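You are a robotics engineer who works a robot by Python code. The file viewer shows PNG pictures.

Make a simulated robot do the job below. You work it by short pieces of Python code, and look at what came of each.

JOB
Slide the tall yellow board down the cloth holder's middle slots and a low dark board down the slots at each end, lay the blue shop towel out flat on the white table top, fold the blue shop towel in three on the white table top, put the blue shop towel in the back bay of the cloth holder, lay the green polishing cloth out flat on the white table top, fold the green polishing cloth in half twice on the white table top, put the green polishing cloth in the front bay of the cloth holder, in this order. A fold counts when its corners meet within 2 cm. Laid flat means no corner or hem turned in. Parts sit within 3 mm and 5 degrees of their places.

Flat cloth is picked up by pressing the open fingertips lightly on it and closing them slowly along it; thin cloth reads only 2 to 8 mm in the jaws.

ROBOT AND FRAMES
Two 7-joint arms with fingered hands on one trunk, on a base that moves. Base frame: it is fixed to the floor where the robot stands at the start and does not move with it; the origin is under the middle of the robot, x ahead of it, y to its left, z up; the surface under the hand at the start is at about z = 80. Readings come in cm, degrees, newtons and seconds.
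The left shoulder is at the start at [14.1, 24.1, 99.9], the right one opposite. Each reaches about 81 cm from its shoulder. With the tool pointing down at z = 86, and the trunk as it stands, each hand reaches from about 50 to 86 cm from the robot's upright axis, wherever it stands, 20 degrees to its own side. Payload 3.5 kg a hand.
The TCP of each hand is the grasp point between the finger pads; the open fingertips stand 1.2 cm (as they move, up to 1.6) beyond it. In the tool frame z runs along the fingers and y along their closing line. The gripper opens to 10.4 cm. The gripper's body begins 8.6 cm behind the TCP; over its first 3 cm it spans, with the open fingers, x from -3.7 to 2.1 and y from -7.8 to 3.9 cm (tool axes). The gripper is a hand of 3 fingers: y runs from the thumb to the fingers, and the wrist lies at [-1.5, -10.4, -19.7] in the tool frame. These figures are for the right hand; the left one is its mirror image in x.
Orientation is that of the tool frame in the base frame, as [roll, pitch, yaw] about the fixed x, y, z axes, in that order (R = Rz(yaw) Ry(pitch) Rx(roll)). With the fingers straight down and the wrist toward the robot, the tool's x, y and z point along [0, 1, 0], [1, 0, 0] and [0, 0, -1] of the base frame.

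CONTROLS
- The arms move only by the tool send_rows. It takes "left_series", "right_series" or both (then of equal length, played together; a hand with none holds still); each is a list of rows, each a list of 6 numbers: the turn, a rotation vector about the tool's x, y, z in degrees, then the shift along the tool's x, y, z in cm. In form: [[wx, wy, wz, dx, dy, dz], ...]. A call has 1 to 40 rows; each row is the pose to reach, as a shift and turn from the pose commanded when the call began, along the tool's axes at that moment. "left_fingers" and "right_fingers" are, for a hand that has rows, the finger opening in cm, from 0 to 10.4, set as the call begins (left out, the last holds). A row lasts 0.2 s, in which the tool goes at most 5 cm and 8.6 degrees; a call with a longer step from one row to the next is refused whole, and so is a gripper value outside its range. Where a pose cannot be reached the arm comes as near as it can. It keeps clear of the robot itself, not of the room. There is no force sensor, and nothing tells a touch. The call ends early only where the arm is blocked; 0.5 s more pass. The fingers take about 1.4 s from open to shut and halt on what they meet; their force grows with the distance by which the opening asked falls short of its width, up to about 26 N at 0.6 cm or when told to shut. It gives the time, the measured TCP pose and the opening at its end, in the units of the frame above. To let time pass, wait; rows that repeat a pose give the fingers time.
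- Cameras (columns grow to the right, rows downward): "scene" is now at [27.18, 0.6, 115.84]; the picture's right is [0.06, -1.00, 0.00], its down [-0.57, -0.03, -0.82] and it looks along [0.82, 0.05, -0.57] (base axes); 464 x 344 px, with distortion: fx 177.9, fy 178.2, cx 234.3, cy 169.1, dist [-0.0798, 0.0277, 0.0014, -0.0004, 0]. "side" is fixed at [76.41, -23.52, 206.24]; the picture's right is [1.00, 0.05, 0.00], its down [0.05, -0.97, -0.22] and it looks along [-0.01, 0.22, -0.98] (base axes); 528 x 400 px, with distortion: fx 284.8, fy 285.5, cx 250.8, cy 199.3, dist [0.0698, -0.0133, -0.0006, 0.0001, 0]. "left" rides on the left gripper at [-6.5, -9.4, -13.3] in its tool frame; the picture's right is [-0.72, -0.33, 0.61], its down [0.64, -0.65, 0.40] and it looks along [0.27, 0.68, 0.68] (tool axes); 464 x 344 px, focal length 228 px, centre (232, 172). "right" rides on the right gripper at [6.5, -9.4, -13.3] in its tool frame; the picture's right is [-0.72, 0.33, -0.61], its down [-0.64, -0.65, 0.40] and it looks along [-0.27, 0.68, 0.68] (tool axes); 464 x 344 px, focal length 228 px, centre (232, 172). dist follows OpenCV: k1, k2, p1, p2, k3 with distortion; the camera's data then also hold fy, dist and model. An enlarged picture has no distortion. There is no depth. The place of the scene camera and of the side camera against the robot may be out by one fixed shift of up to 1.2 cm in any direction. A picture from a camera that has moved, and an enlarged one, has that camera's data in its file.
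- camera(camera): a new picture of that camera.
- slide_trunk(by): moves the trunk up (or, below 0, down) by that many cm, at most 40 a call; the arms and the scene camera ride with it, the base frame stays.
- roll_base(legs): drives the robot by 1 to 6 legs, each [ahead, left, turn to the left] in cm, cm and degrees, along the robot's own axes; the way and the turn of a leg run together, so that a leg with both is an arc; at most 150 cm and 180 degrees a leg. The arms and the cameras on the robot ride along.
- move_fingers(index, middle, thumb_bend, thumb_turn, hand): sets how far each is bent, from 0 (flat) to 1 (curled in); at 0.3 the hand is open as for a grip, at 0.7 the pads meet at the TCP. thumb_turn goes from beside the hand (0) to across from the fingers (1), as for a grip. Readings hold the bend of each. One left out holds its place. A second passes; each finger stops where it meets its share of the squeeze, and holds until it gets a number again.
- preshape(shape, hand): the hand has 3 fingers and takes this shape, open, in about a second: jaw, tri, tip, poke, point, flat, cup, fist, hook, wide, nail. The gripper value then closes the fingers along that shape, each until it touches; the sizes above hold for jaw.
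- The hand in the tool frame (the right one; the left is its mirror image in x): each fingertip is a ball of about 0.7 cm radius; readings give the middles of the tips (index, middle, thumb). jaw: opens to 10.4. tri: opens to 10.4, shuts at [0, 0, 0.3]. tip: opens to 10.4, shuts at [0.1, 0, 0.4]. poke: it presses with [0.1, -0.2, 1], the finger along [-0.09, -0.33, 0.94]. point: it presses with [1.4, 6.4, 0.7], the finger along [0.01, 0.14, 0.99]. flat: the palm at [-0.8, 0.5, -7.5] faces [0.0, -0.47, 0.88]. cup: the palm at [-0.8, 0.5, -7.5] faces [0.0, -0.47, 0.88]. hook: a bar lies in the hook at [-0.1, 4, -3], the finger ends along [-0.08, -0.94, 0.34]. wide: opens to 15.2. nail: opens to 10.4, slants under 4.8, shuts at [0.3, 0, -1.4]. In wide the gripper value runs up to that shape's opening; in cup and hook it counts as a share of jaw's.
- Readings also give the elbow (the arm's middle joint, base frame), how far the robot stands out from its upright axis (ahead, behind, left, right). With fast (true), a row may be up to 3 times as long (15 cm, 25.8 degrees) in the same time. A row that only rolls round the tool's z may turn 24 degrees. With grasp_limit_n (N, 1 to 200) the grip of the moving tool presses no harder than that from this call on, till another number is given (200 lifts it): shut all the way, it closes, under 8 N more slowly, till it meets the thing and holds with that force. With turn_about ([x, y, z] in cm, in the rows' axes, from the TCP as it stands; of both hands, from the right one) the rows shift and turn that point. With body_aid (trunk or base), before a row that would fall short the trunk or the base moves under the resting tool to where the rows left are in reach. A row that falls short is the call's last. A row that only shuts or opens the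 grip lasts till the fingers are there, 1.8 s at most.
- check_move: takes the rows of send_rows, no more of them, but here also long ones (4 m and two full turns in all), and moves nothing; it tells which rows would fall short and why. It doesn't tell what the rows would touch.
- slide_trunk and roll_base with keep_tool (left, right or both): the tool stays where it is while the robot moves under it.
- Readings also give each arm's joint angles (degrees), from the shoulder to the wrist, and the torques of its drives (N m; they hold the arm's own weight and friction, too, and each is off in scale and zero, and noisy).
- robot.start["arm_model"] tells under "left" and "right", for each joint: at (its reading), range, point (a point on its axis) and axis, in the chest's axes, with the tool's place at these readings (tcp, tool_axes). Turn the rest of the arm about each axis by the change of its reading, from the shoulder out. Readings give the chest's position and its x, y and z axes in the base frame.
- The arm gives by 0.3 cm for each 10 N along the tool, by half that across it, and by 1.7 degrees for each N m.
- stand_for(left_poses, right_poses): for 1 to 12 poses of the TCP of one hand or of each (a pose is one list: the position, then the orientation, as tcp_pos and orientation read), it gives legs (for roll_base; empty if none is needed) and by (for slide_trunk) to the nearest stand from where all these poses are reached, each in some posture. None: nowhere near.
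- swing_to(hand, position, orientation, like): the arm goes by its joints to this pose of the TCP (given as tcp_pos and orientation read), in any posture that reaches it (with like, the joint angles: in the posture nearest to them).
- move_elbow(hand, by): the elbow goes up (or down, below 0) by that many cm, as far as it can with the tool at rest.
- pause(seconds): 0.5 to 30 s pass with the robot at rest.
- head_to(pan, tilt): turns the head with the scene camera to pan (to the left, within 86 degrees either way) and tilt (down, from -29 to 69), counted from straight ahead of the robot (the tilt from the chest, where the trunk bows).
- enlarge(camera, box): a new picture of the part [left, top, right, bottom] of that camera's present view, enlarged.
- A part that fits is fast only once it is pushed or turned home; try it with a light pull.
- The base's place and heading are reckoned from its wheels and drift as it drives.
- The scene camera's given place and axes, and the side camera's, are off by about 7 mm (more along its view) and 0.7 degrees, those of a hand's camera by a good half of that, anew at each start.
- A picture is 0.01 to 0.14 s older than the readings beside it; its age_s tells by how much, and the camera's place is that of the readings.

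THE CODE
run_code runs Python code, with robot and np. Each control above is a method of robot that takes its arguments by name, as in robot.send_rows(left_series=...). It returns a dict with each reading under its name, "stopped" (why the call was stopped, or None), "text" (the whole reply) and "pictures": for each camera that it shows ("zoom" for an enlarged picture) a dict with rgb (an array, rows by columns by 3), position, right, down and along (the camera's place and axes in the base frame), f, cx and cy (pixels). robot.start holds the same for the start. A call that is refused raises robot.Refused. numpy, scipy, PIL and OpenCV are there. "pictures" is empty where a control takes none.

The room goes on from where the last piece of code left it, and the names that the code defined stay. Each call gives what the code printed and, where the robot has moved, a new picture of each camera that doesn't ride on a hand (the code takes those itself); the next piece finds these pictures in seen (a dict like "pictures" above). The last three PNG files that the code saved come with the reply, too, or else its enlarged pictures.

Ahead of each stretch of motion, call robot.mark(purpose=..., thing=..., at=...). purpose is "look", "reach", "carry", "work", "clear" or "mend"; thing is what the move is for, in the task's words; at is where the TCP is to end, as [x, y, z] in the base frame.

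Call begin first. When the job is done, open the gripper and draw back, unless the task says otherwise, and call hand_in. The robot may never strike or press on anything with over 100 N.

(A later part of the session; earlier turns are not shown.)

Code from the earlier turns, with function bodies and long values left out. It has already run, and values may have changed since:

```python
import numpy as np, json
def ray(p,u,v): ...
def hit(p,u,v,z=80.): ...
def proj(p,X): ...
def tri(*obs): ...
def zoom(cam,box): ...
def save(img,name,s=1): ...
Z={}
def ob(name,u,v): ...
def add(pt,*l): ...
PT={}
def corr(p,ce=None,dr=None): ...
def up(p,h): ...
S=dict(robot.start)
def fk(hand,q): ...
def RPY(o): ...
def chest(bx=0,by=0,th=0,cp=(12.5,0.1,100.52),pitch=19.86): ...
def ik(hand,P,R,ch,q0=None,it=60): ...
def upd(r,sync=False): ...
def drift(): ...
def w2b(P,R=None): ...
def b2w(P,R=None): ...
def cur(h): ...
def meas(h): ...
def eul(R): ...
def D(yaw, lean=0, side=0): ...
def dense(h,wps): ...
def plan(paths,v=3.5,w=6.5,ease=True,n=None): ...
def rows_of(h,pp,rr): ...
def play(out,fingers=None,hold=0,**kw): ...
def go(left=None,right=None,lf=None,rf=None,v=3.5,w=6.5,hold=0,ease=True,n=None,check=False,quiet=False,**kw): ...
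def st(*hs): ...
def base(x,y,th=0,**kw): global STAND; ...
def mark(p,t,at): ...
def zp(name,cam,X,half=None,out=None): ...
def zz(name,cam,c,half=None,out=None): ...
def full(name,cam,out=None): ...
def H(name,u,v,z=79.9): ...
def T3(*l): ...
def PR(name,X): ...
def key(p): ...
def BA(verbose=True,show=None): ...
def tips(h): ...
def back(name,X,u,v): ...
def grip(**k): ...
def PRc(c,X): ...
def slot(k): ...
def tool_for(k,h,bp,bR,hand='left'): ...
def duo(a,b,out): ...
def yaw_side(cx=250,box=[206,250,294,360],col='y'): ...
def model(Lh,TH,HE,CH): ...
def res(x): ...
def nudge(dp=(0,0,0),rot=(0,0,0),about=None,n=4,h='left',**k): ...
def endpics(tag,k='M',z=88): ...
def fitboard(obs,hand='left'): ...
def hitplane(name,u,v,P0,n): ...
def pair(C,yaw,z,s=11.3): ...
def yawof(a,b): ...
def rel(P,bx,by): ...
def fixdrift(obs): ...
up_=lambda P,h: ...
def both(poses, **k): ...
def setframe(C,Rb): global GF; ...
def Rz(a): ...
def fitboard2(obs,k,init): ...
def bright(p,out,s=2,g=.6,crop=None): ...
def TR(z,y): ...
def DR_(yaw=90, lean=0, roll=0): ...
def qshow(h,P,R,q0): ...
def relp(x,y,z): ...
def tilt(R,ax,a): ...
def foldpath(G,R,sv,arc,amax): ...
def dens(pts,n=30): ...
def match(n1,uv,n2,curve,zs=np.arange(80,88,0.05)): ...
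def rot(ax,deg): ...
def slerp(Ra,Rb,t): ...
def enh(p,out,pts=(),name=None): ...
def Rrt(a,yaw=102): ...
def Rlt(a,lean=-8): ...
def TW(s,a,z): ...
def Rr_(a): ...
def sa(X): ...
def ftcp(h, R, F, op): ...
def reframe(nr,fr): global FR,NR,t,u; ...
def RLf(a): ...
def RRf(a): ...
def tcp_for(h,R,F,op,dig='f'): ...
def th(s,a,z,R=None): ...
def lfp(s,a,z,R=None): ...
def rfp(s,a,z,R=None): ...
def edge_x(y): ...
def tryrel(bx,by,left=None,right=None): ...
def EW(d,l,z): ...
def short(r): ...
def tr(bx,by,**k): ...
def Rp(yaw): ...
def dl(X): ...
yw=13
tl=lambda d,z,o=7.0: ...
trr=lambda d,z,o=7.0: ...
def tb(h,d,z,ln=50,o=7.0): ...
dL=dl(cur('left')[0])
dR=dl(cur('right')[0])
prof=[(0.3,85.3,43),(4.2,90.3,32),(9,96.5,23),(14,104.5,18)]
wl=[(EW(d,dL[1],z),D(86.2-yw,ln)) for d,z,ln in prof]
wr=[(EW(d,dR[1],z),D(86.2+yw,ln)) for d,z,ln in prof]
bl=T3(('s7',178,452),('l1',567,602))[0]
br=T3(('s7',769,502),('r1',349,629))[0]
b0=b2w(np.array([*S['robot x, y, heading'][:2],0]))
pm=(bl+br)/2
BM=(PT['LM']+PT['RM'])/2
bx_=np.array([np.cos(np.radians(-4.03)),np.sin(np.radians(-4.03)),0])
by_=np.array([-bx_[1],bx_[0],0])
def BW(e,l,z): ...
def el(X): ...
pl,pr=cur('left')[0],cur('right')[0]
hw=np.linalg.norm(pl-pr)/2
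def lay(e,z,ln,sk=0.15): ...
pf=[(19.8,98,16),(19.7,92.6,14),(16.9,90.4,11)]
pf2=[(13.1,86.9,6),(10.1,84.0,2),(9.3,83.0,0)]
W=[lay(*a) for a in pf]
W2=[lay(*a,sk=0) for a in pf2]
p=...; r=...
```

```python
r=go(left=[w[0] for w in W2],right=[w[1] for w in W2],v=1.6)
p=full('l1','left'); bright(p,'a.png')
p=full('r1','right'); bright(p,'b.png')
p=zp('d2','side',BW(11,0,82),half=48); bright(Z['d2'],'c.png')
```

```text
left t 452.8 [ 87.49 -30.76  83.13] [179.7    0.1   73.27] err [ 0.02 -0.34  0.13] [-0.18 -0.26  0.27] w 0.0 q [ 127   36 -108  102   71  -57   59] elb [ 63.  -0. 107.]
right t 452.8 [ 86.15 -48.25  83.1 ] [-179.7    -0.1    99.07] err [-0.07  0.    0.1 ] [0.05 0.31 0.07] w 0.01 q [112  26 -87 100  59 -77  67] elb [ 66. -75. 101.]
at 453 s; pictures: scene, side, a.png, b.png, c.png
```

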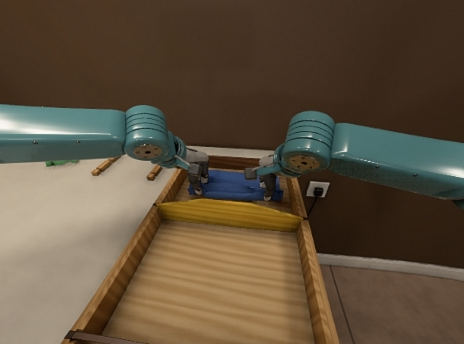

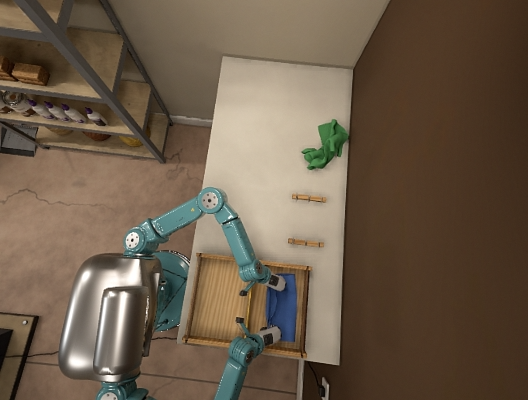

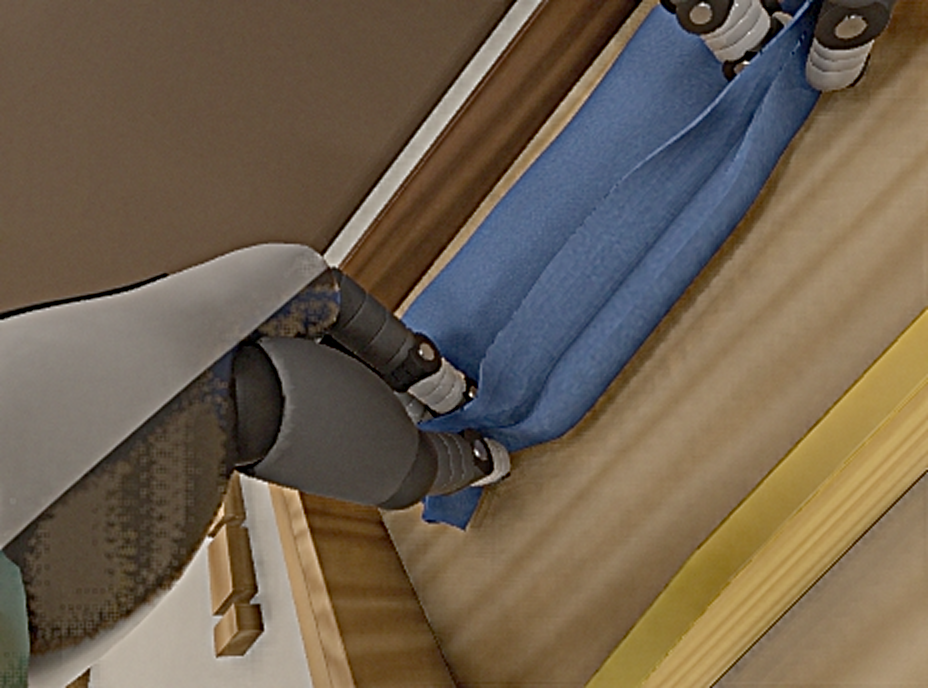

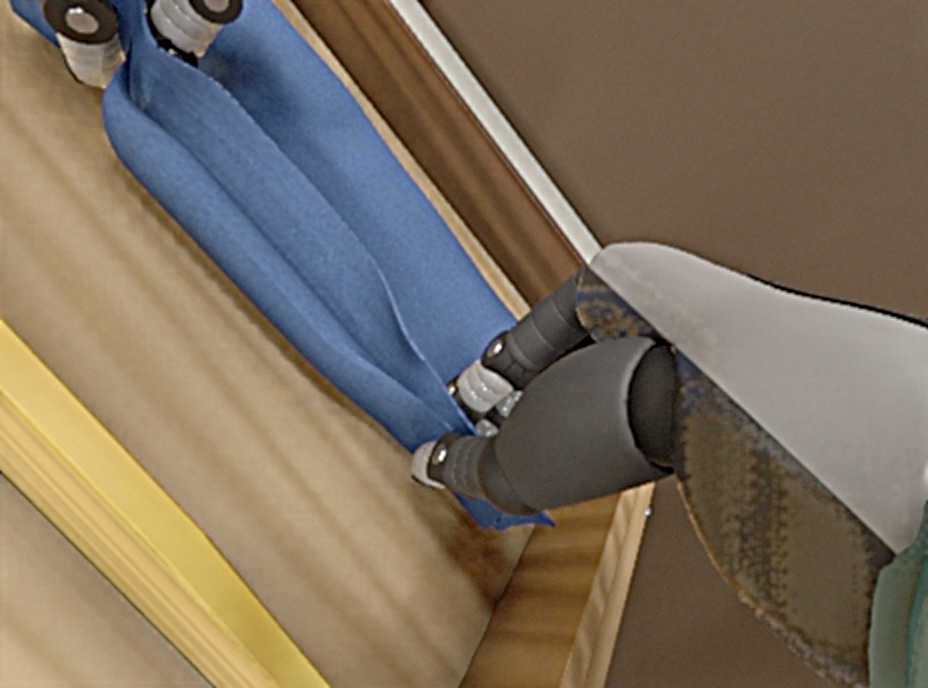

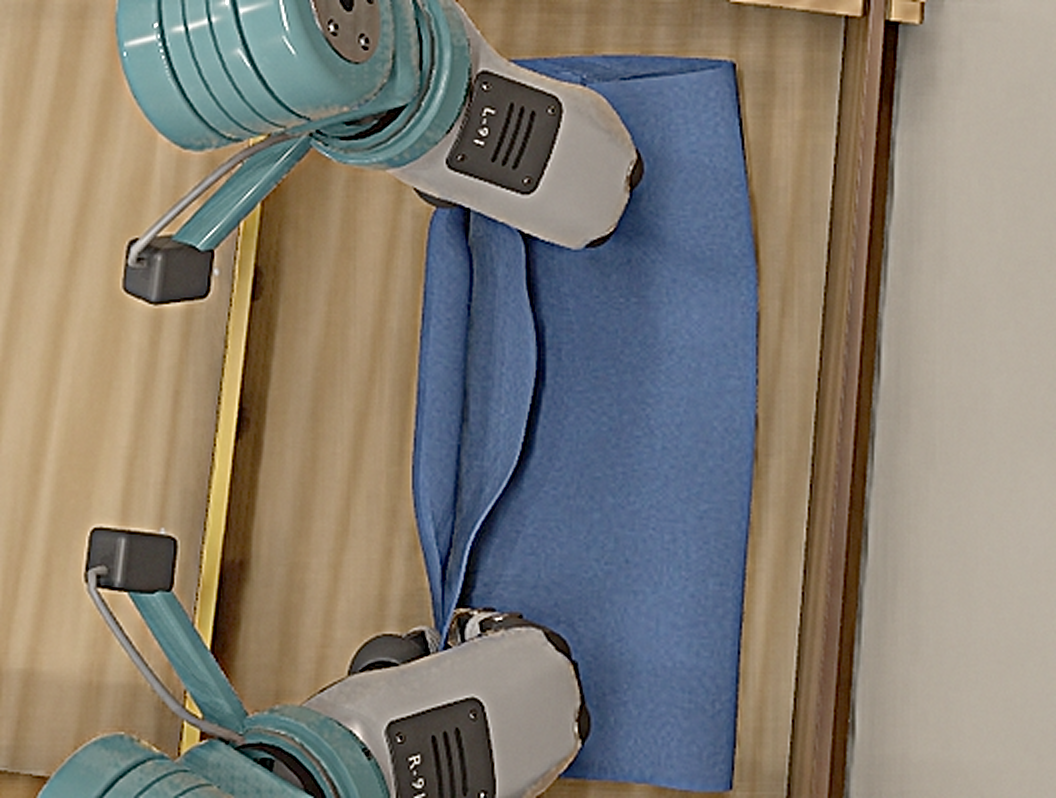

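```python
hw0=hw; hw=hw0+0.45
w=lay(8.9,83.8,14,0)
r=go(left=[w[0]],right=[w[1]],v=1,w=4)
p=full('l1','left'); bright(p,'a.png')
p=full('r1','right'); bright(p,'b.png')
p=zp('d2','side',BW(11,0,82),half=48); bright(Z['d2'],'c.png')
```

```text
left t 454.5 [ 86.95 -30.29  83.99] [166.     0.1   72.87] err [-0.15 -0.34  0.19] [-0.1   0.03 -0.13] w 0.0 q [ 126   43 -109  115   48  -54   75] elb [ 61.   3. 106.]
right t 454.5 [ 85.68 -48.55  83.94] [166.     0.1   99.37] err [-0.11  0.12  0.14] [-0.1  -0.02  0.37] w 0.01 q [111  31 -90 113  42 -76  79] elb [ 65. -77. 101.]
at 454 s; pictures: scene, side, a.png, b.png, c.png
```

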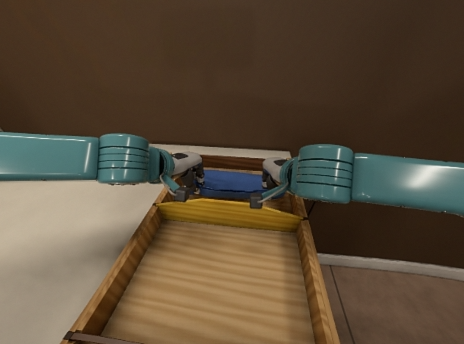

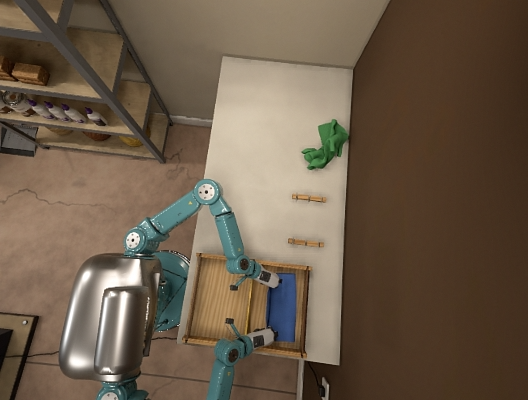

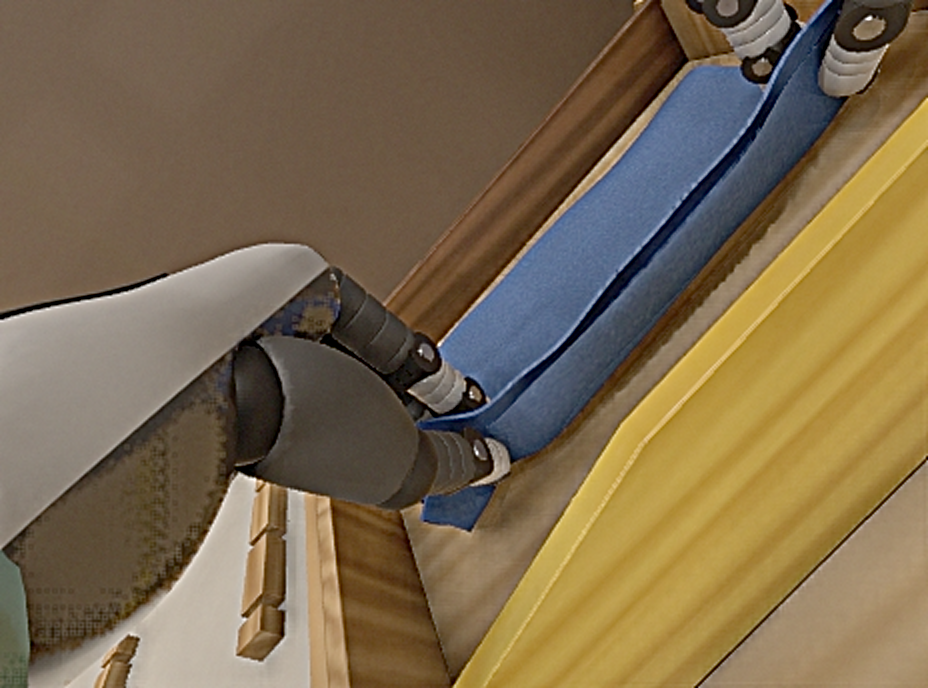

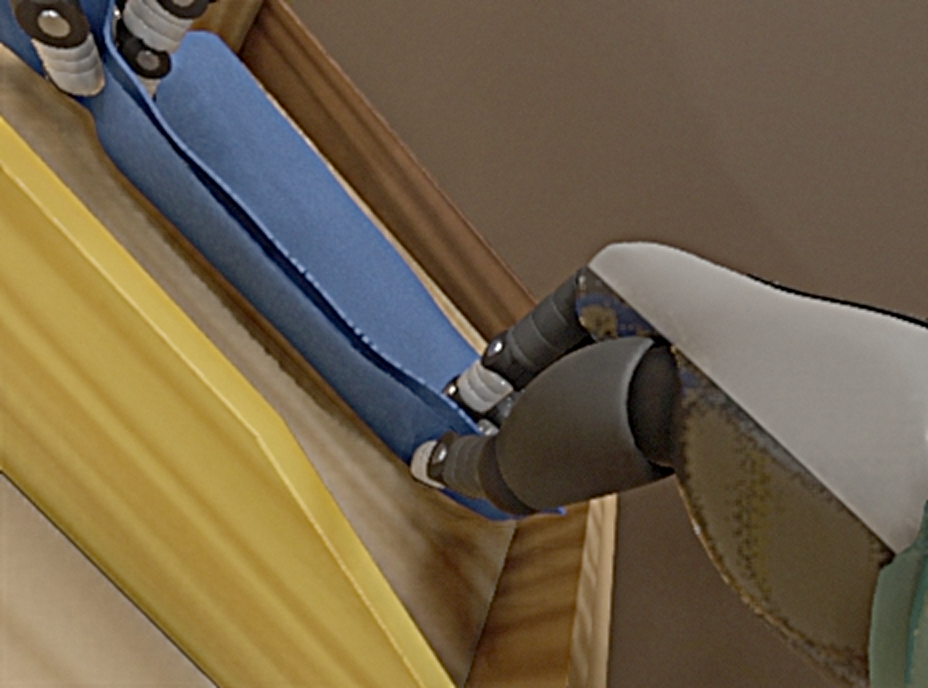

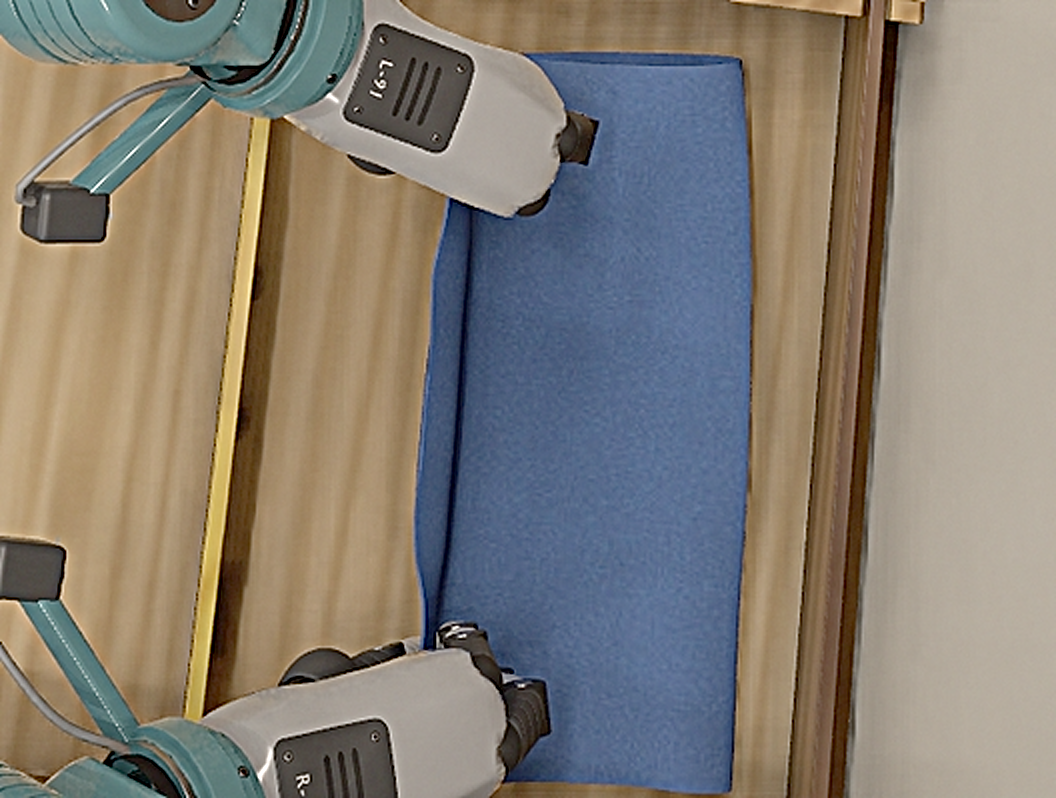

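```python
mark('clear','blue shop towel',BW(10,hw,97))
grip(left=8.3,right=8.3,n=1)
print([el(x) for x in tips('left')],[el(x) for x in tips('right')])
p=full('l1','left'); bright(p,'a.png')
p=full('r1','right'); bright(p,'b.png')
p=zp('d2','side',BW(11,0,82),half=48); bright(Z['d2'],'c.png')
```

```text
grip {'left': (8.23, [[-0.56, 4.71, 0.34], [1.14, 4.76, 0.35], [-0.06, -5.01, 0.24]]), 'right': (8.16, [[0.57, 4.78, 0.4], [-1.11, 4.77, 0.36], [-0.05, -4.87, 0.26]])}
[array([13.29,  7.68, 84.78]), array([13.73,  9.32, 84.78]), array([ 4.2 , 10.31, 82.53])] [array([13.33, -7.77, 84.62]), array([13.7 , -9.41, 84.66]), array([  4.32, -10.53,  82.47])]
at 456 s; pictures: scene, side, a.png, b.png, c.png
```

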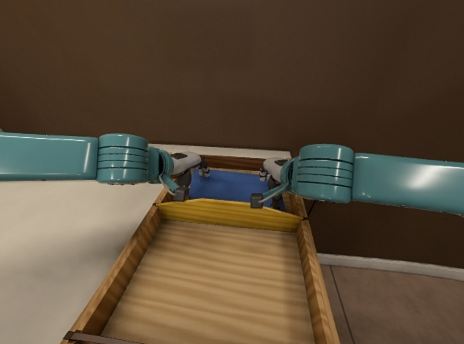

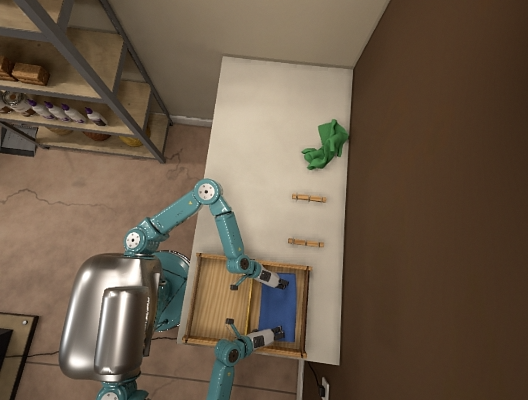

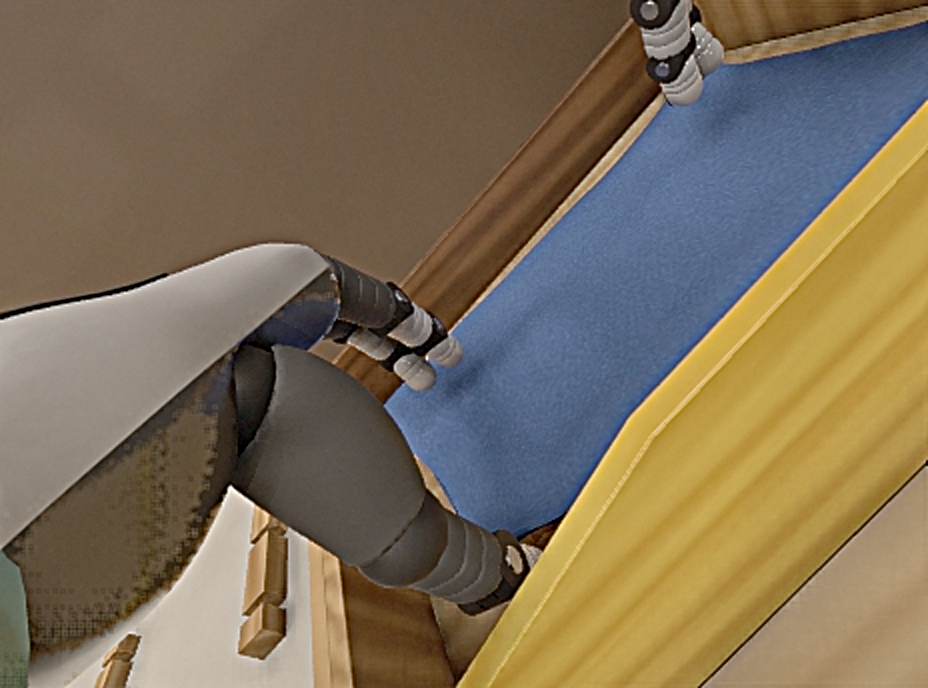

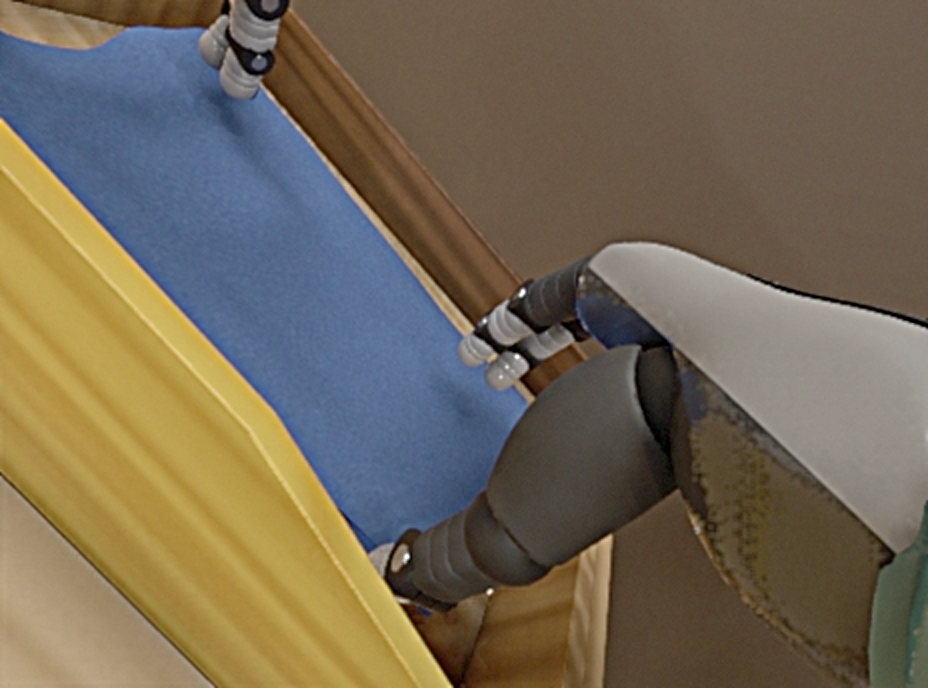

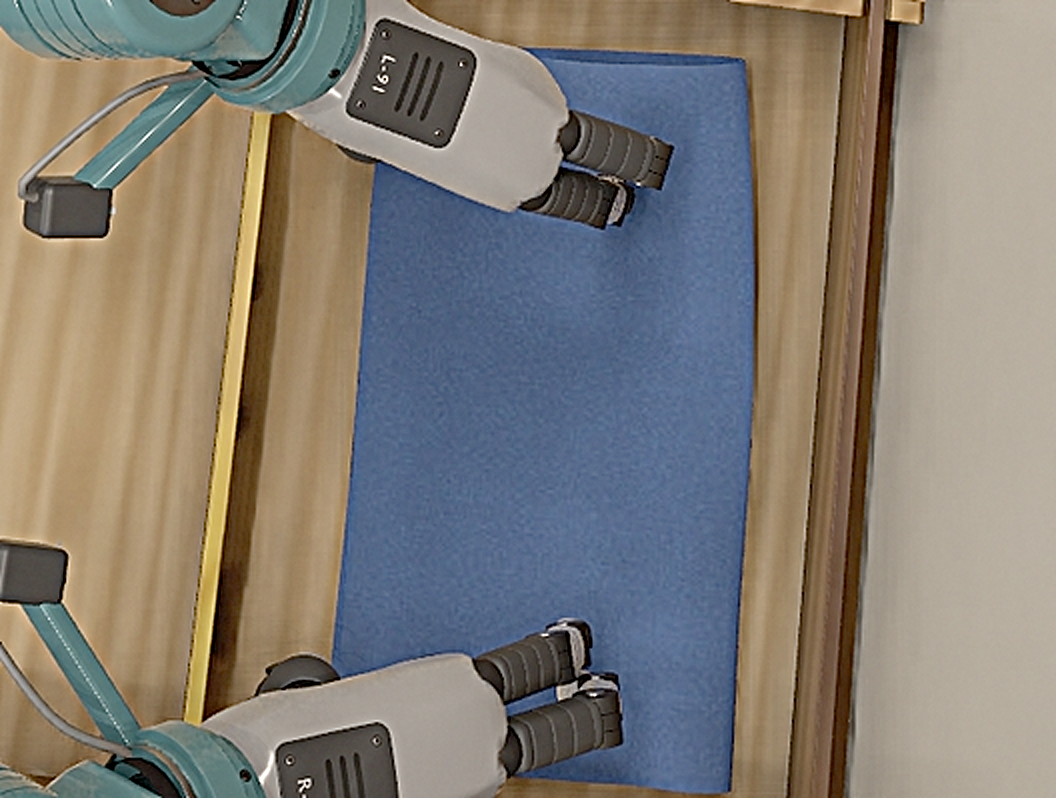

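```python
W=[lay(8.7,86,10,0),lay(8.7,90,5,0),lay(8,96,0,0)]
r=go(left=[w[0] for w in W],right=[w[1] for w in W],v=2.2)
p=full('l1','left'); bright(p,'a.png')
p=full('r1','right'); bright(p,'b.png')
p=zp('d2','side',BW(11,0,82),half=48); bright(Z['d2'],'c.png')
```

```text
left t 457.4 [ 86.04 -30.07  96.15] [179.8    0.3   72.97] err [-0.17 -0.19  0.15] [-0.35 -0.1  -0.03] w 8.26 q [ 140   36 -101   98   88  -67   48] elb [ 60.  -0. 113.]
right t 457.4 [ 84.91 -48.6   96.11] [179.9   -0.1   99.07] err [0.02 0.01 0.11] [ 0.11 -0.08  0.07] w 8.18 q [124  25 -79  96  72 -87  61] elb [ 65. -74. 108.]
at 457 s; pictures: scene, side, a.png, b.png, c.png
```

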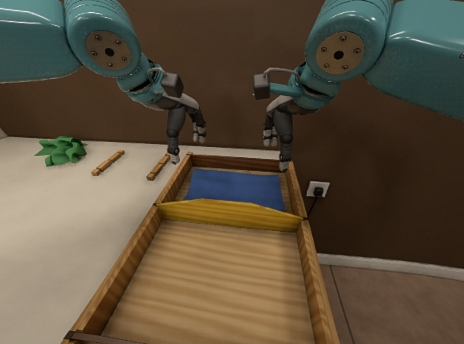

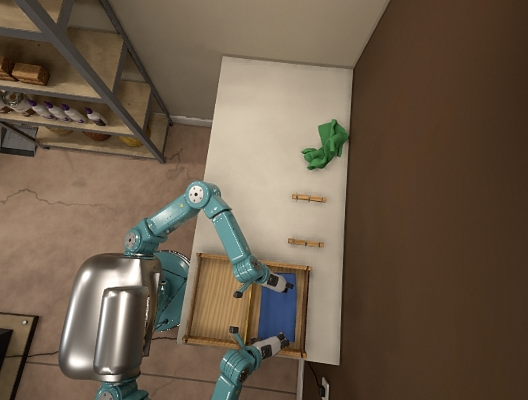

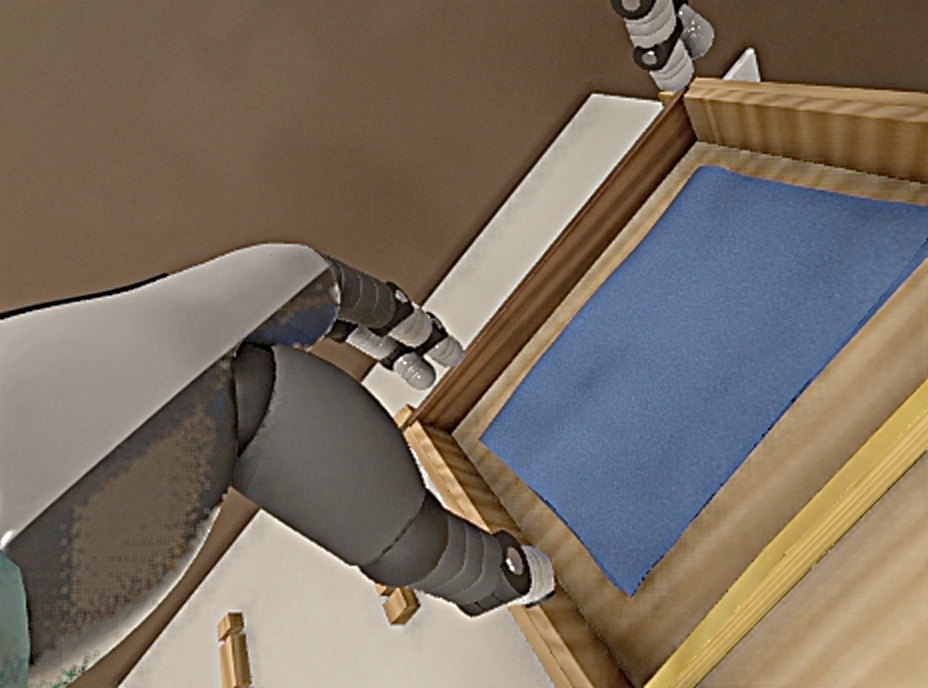

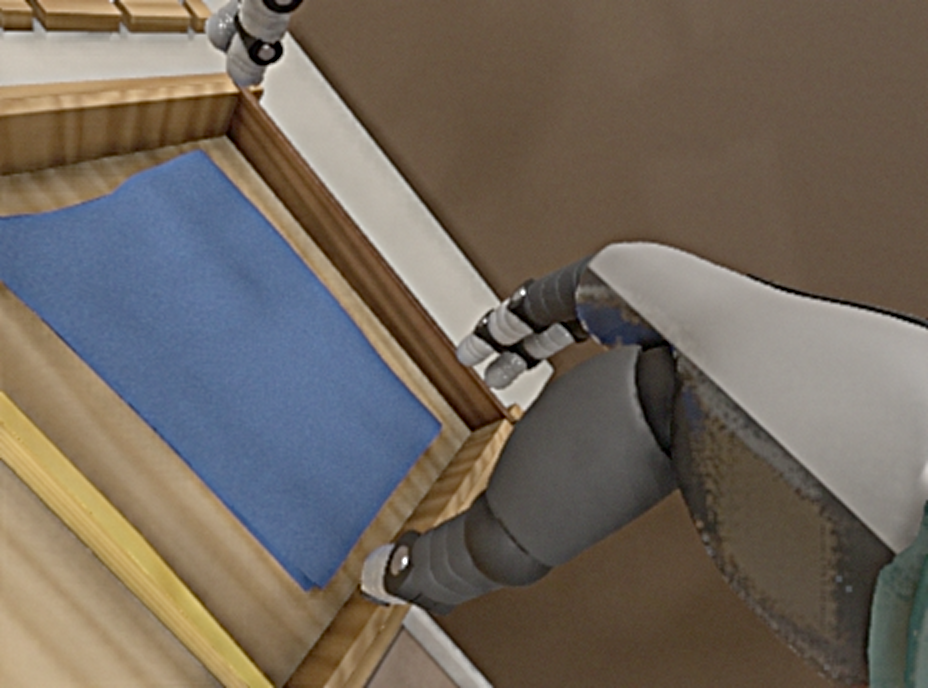

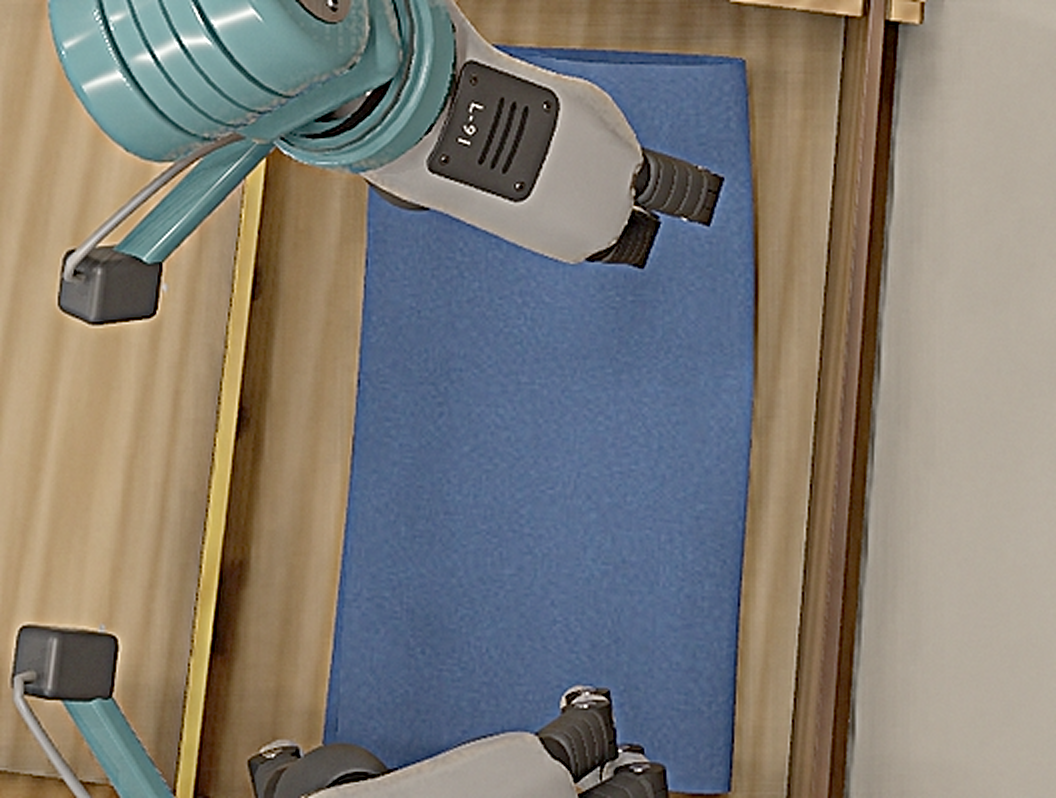

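```python
p=zp('l5','left',BW(6,12.5,81.5),half=30); bright(Z['l5'],'a.png')
p=zp('r5','right',BW(6,-12.5,81.5),half=30); bright(Z['r5'],'b.png')
p=zp('dg','side',np.array([107,28,82]),half=34); bright(Z['dg'],'c.png')
```

```text
at 457 s; pictures: a.png, b.png, c.png
```

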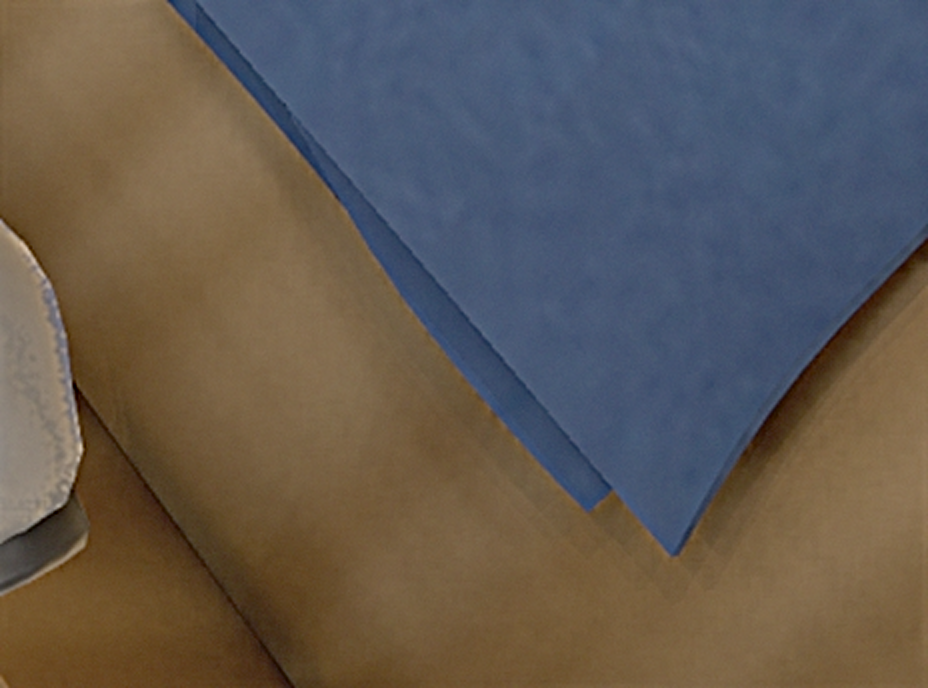

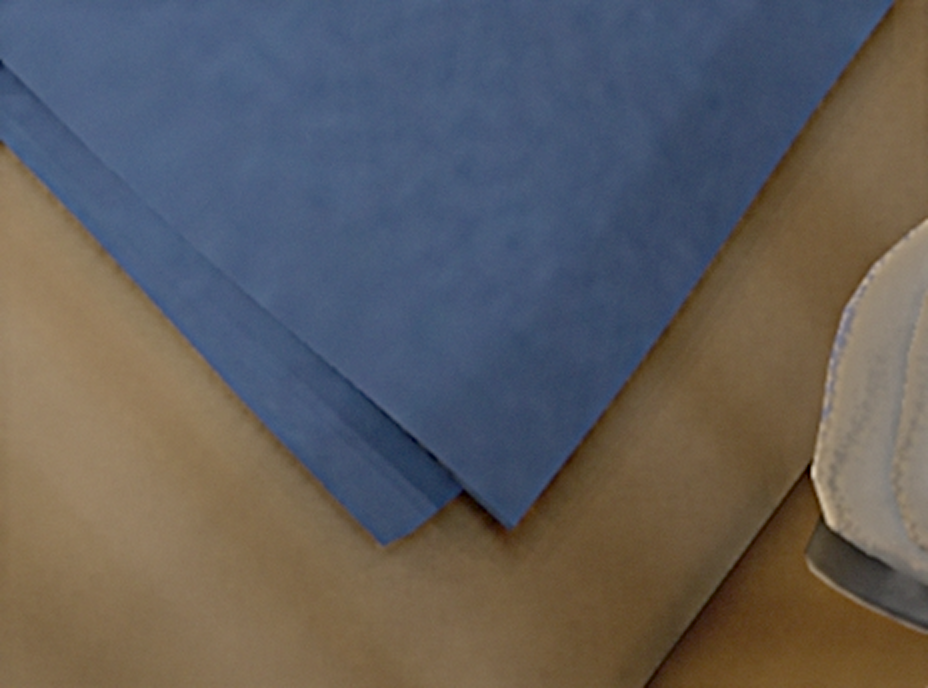

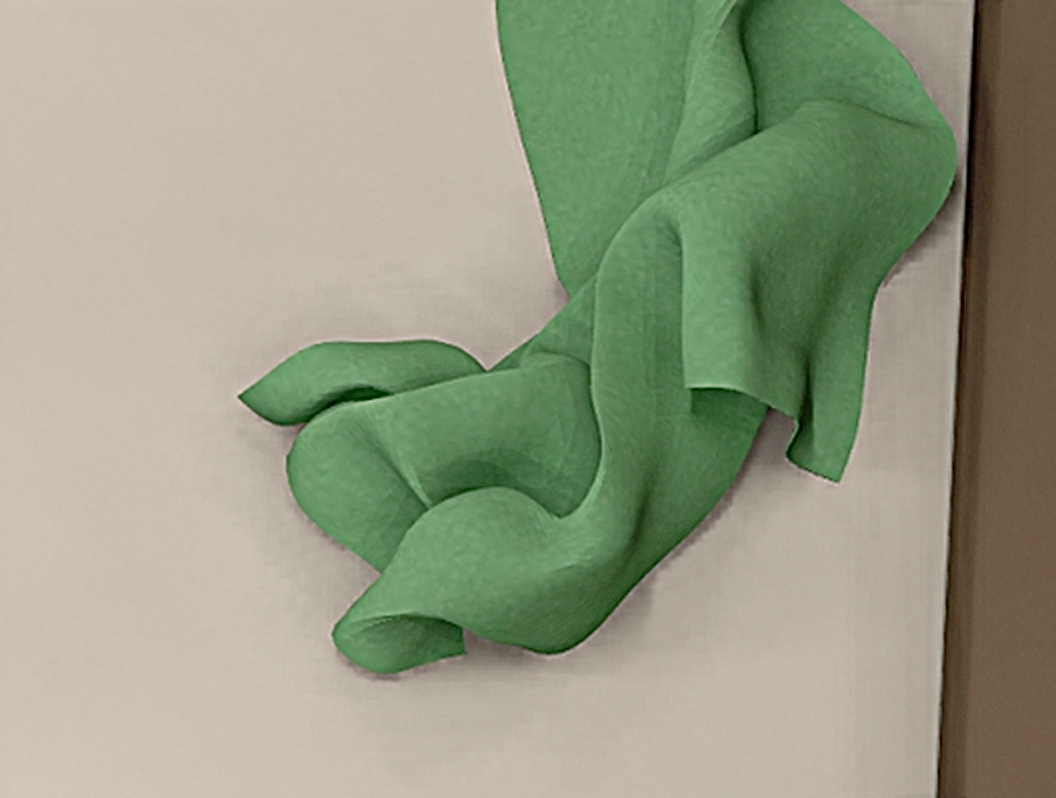

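```python
a_=H('l5',677,554,81.7);b_=H('l5',592,512,81.2);print('left',el(a_),el(b_),np.linalg.norm(a_-b_))
a_=H('r5',513,528,81.7);b_=H('r5',384,546,81.2);print('right',el(a_),el(b_),np.linalg.norm(a_-b_))
p=zp('dg','side',np.array([107,30,82]),half=44); bright(Z['dg'],'a.png')
p=zp('sg','scene',np.array([107,28,82]),half=38); bright(Z['sg'],'b.png')
```

```text
left [ 4.06 12.2  81.7 ] [ 4.75 12.62 81.2 ] 0.9512905818885496
right [  5.34 -13.59  81.7 ] [  4.79 -13.07  81.2 ] 0.9044302103291594
at 457 s; pictures: a.png, b.png
```

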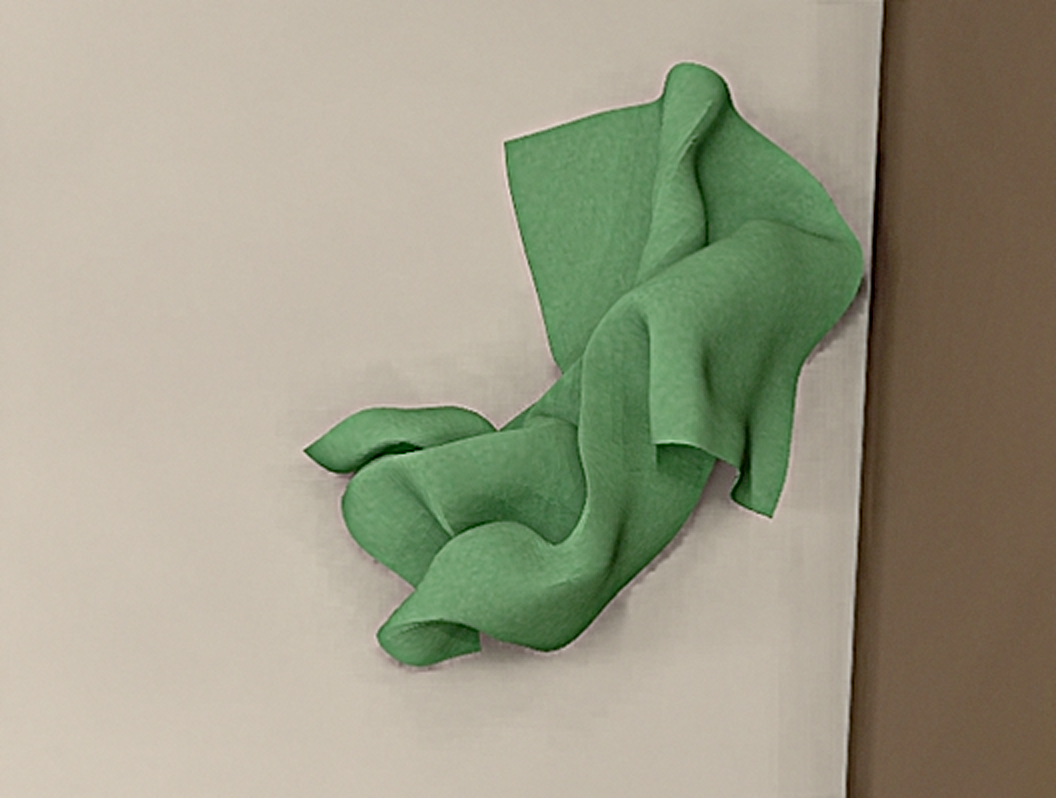

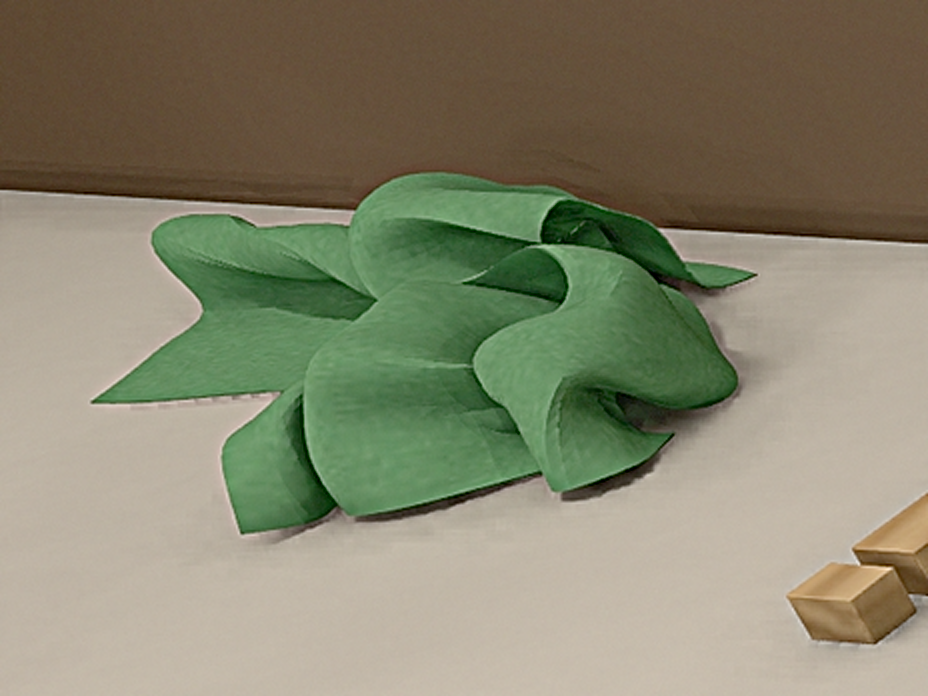

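```python
G={}
for k,a_,b_ in (('A',(505,143),(92,402)),('B',(304,451),(241,532)),('C',(481,650),(674,433)),('D',(773,517),(757,274))):
    X=T3(('dg',*a_),('sg',*b_)); G[k]=X[0]; print(k,X)
mark('reach','green polishing cloth',[88,29,96])
base(26,17.5,0)
st()
p=zp('k2','scene',PT['K1'],half=25); bright(Z['k2'],'a.png')
p=zp('k1','scene',PT['LM'],half=30); bright(Z['k1'],'b.png')
p=zp('sg2','scene',np.array([105,28,82]),half=48); bright(Z['sg2'],'c.png')
print(PR('k2',PT['K1']),PR('k2',PT['K2']),PR('k1',PT['LM']),{k:PR('sg2',v) for k,v in G.items()})
```

```text
A (array([106.44,  41.67,  80.1 ]), [0.024560830463475184, 0.024560830463490994])
B (array([98.45, 27.94, 80.66]), [0.022818317071439508, 0.02281831707140752])
C (array([105.43,  20.32,  80.15]), [0.025819365916957424, 0.02581936591697493])
D (array([116.82,  26.35,  80.09]), [0.02485536925367992, 0.02485536925369156])
base [25.52, 18.4, -0.8] chest [37.84, 18.56, 100.79]
left t 460.9 [89.33 27.82 95.99] [179.7    0.2   72.27] err [0. 0. 0.] [0. 0. 0.] w 8.26 q [ 140   36 -101   98   88  -67   49] elb [ 63.  58. 113.]
right t 460.9 [87.86  9.21 96.12] [179.8   -0.2   98.27] err [0. 0. 0.] [0. 0. 0.] w 8.18 q [124  25 -79  96  72 -88  61] elb [ 67. -16. 108.]
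[[464.49 352.65]] [[588.91 360.21]] [[480.75 347.39]] {'A': array([[113.68, 363.42]]), 'B': array([[445.67, 493.08]]), 'C': array([[692.52, 389.58]]), 'D': array([[563.06, 233.2 ]])}
at 461 s; pictures: scene, side, a.png, b.png, c.png
```

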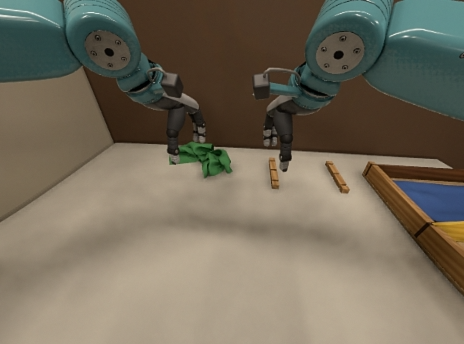

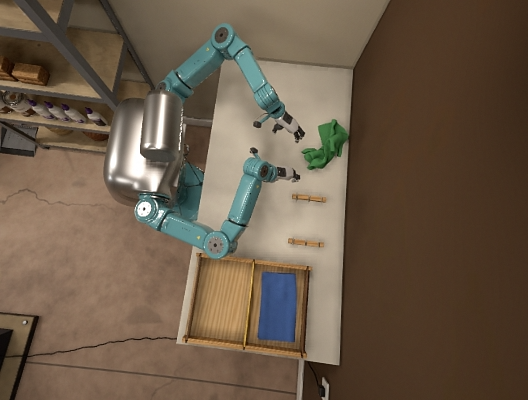

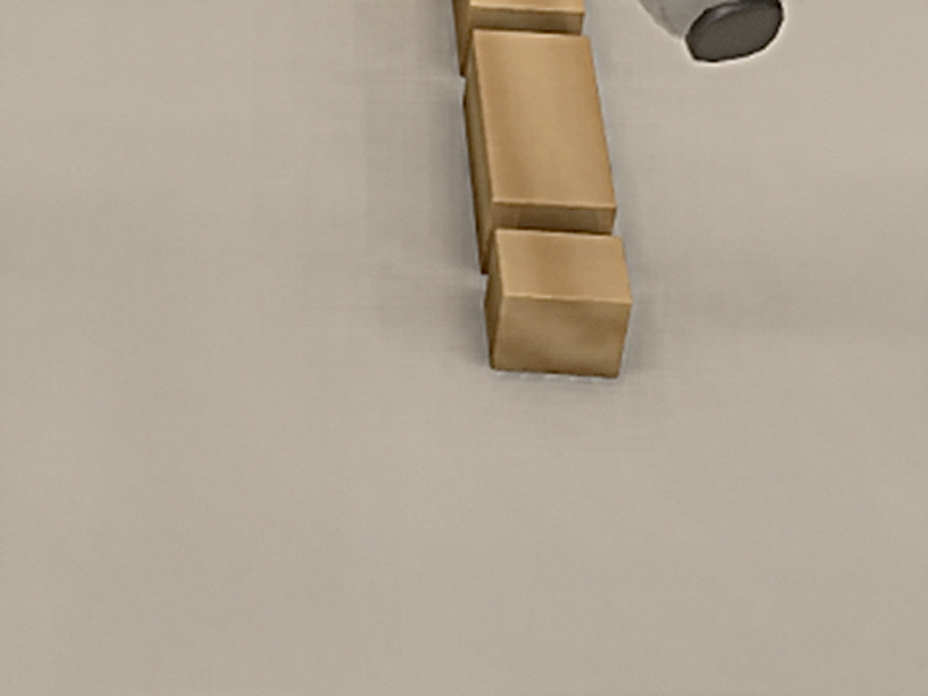

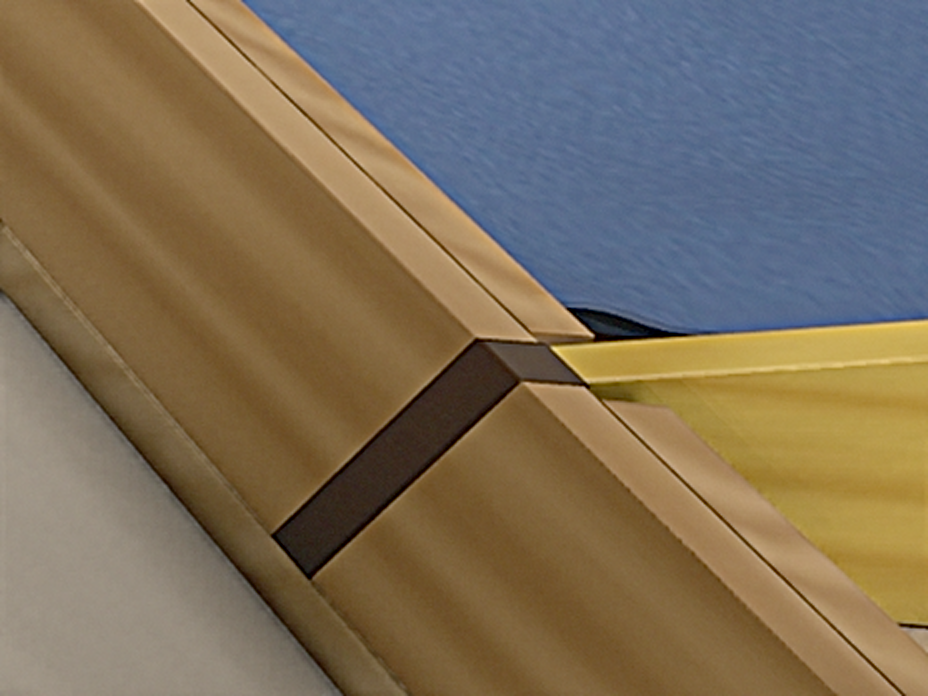

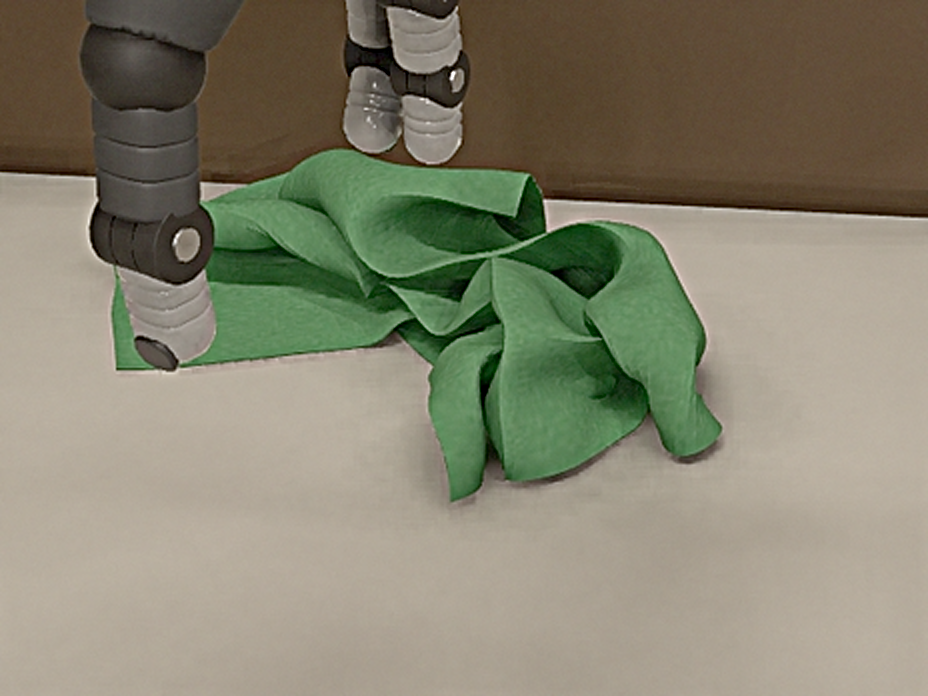

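```python
PT['gA']=G['A'];PT['gB']=G['B']
fixdrift([('K1','k2',492,371),('K2','k2',619,377),('LM','k1',533,363),('gA','sg2',117,369),('gB','sg2',451,502)])
p=zp('rg','right',np.array([103,30,82]),half=60); bright(Z['rg'],'a.png')
p=full('l1','left'); bright(p,'b.png')
p=zp('sg3','scene',np.array([101,28,82]),half=22); bright(Z['sg3'],'c.png')
print(b2w(np.array([*S['robot x, y, heading'][:2],0])))
```

```text
drift [ 1.01 -1.65 -1.21] [ 0.1 -1.3 -1.7 -0.1 -0.1  0.6  0.3  3.1  3.3  0.8  0.3  0.6 -0.3]
[26.93 17.48  0.  ]
at 461 s; pictures: a.png, b.png, c.png
```

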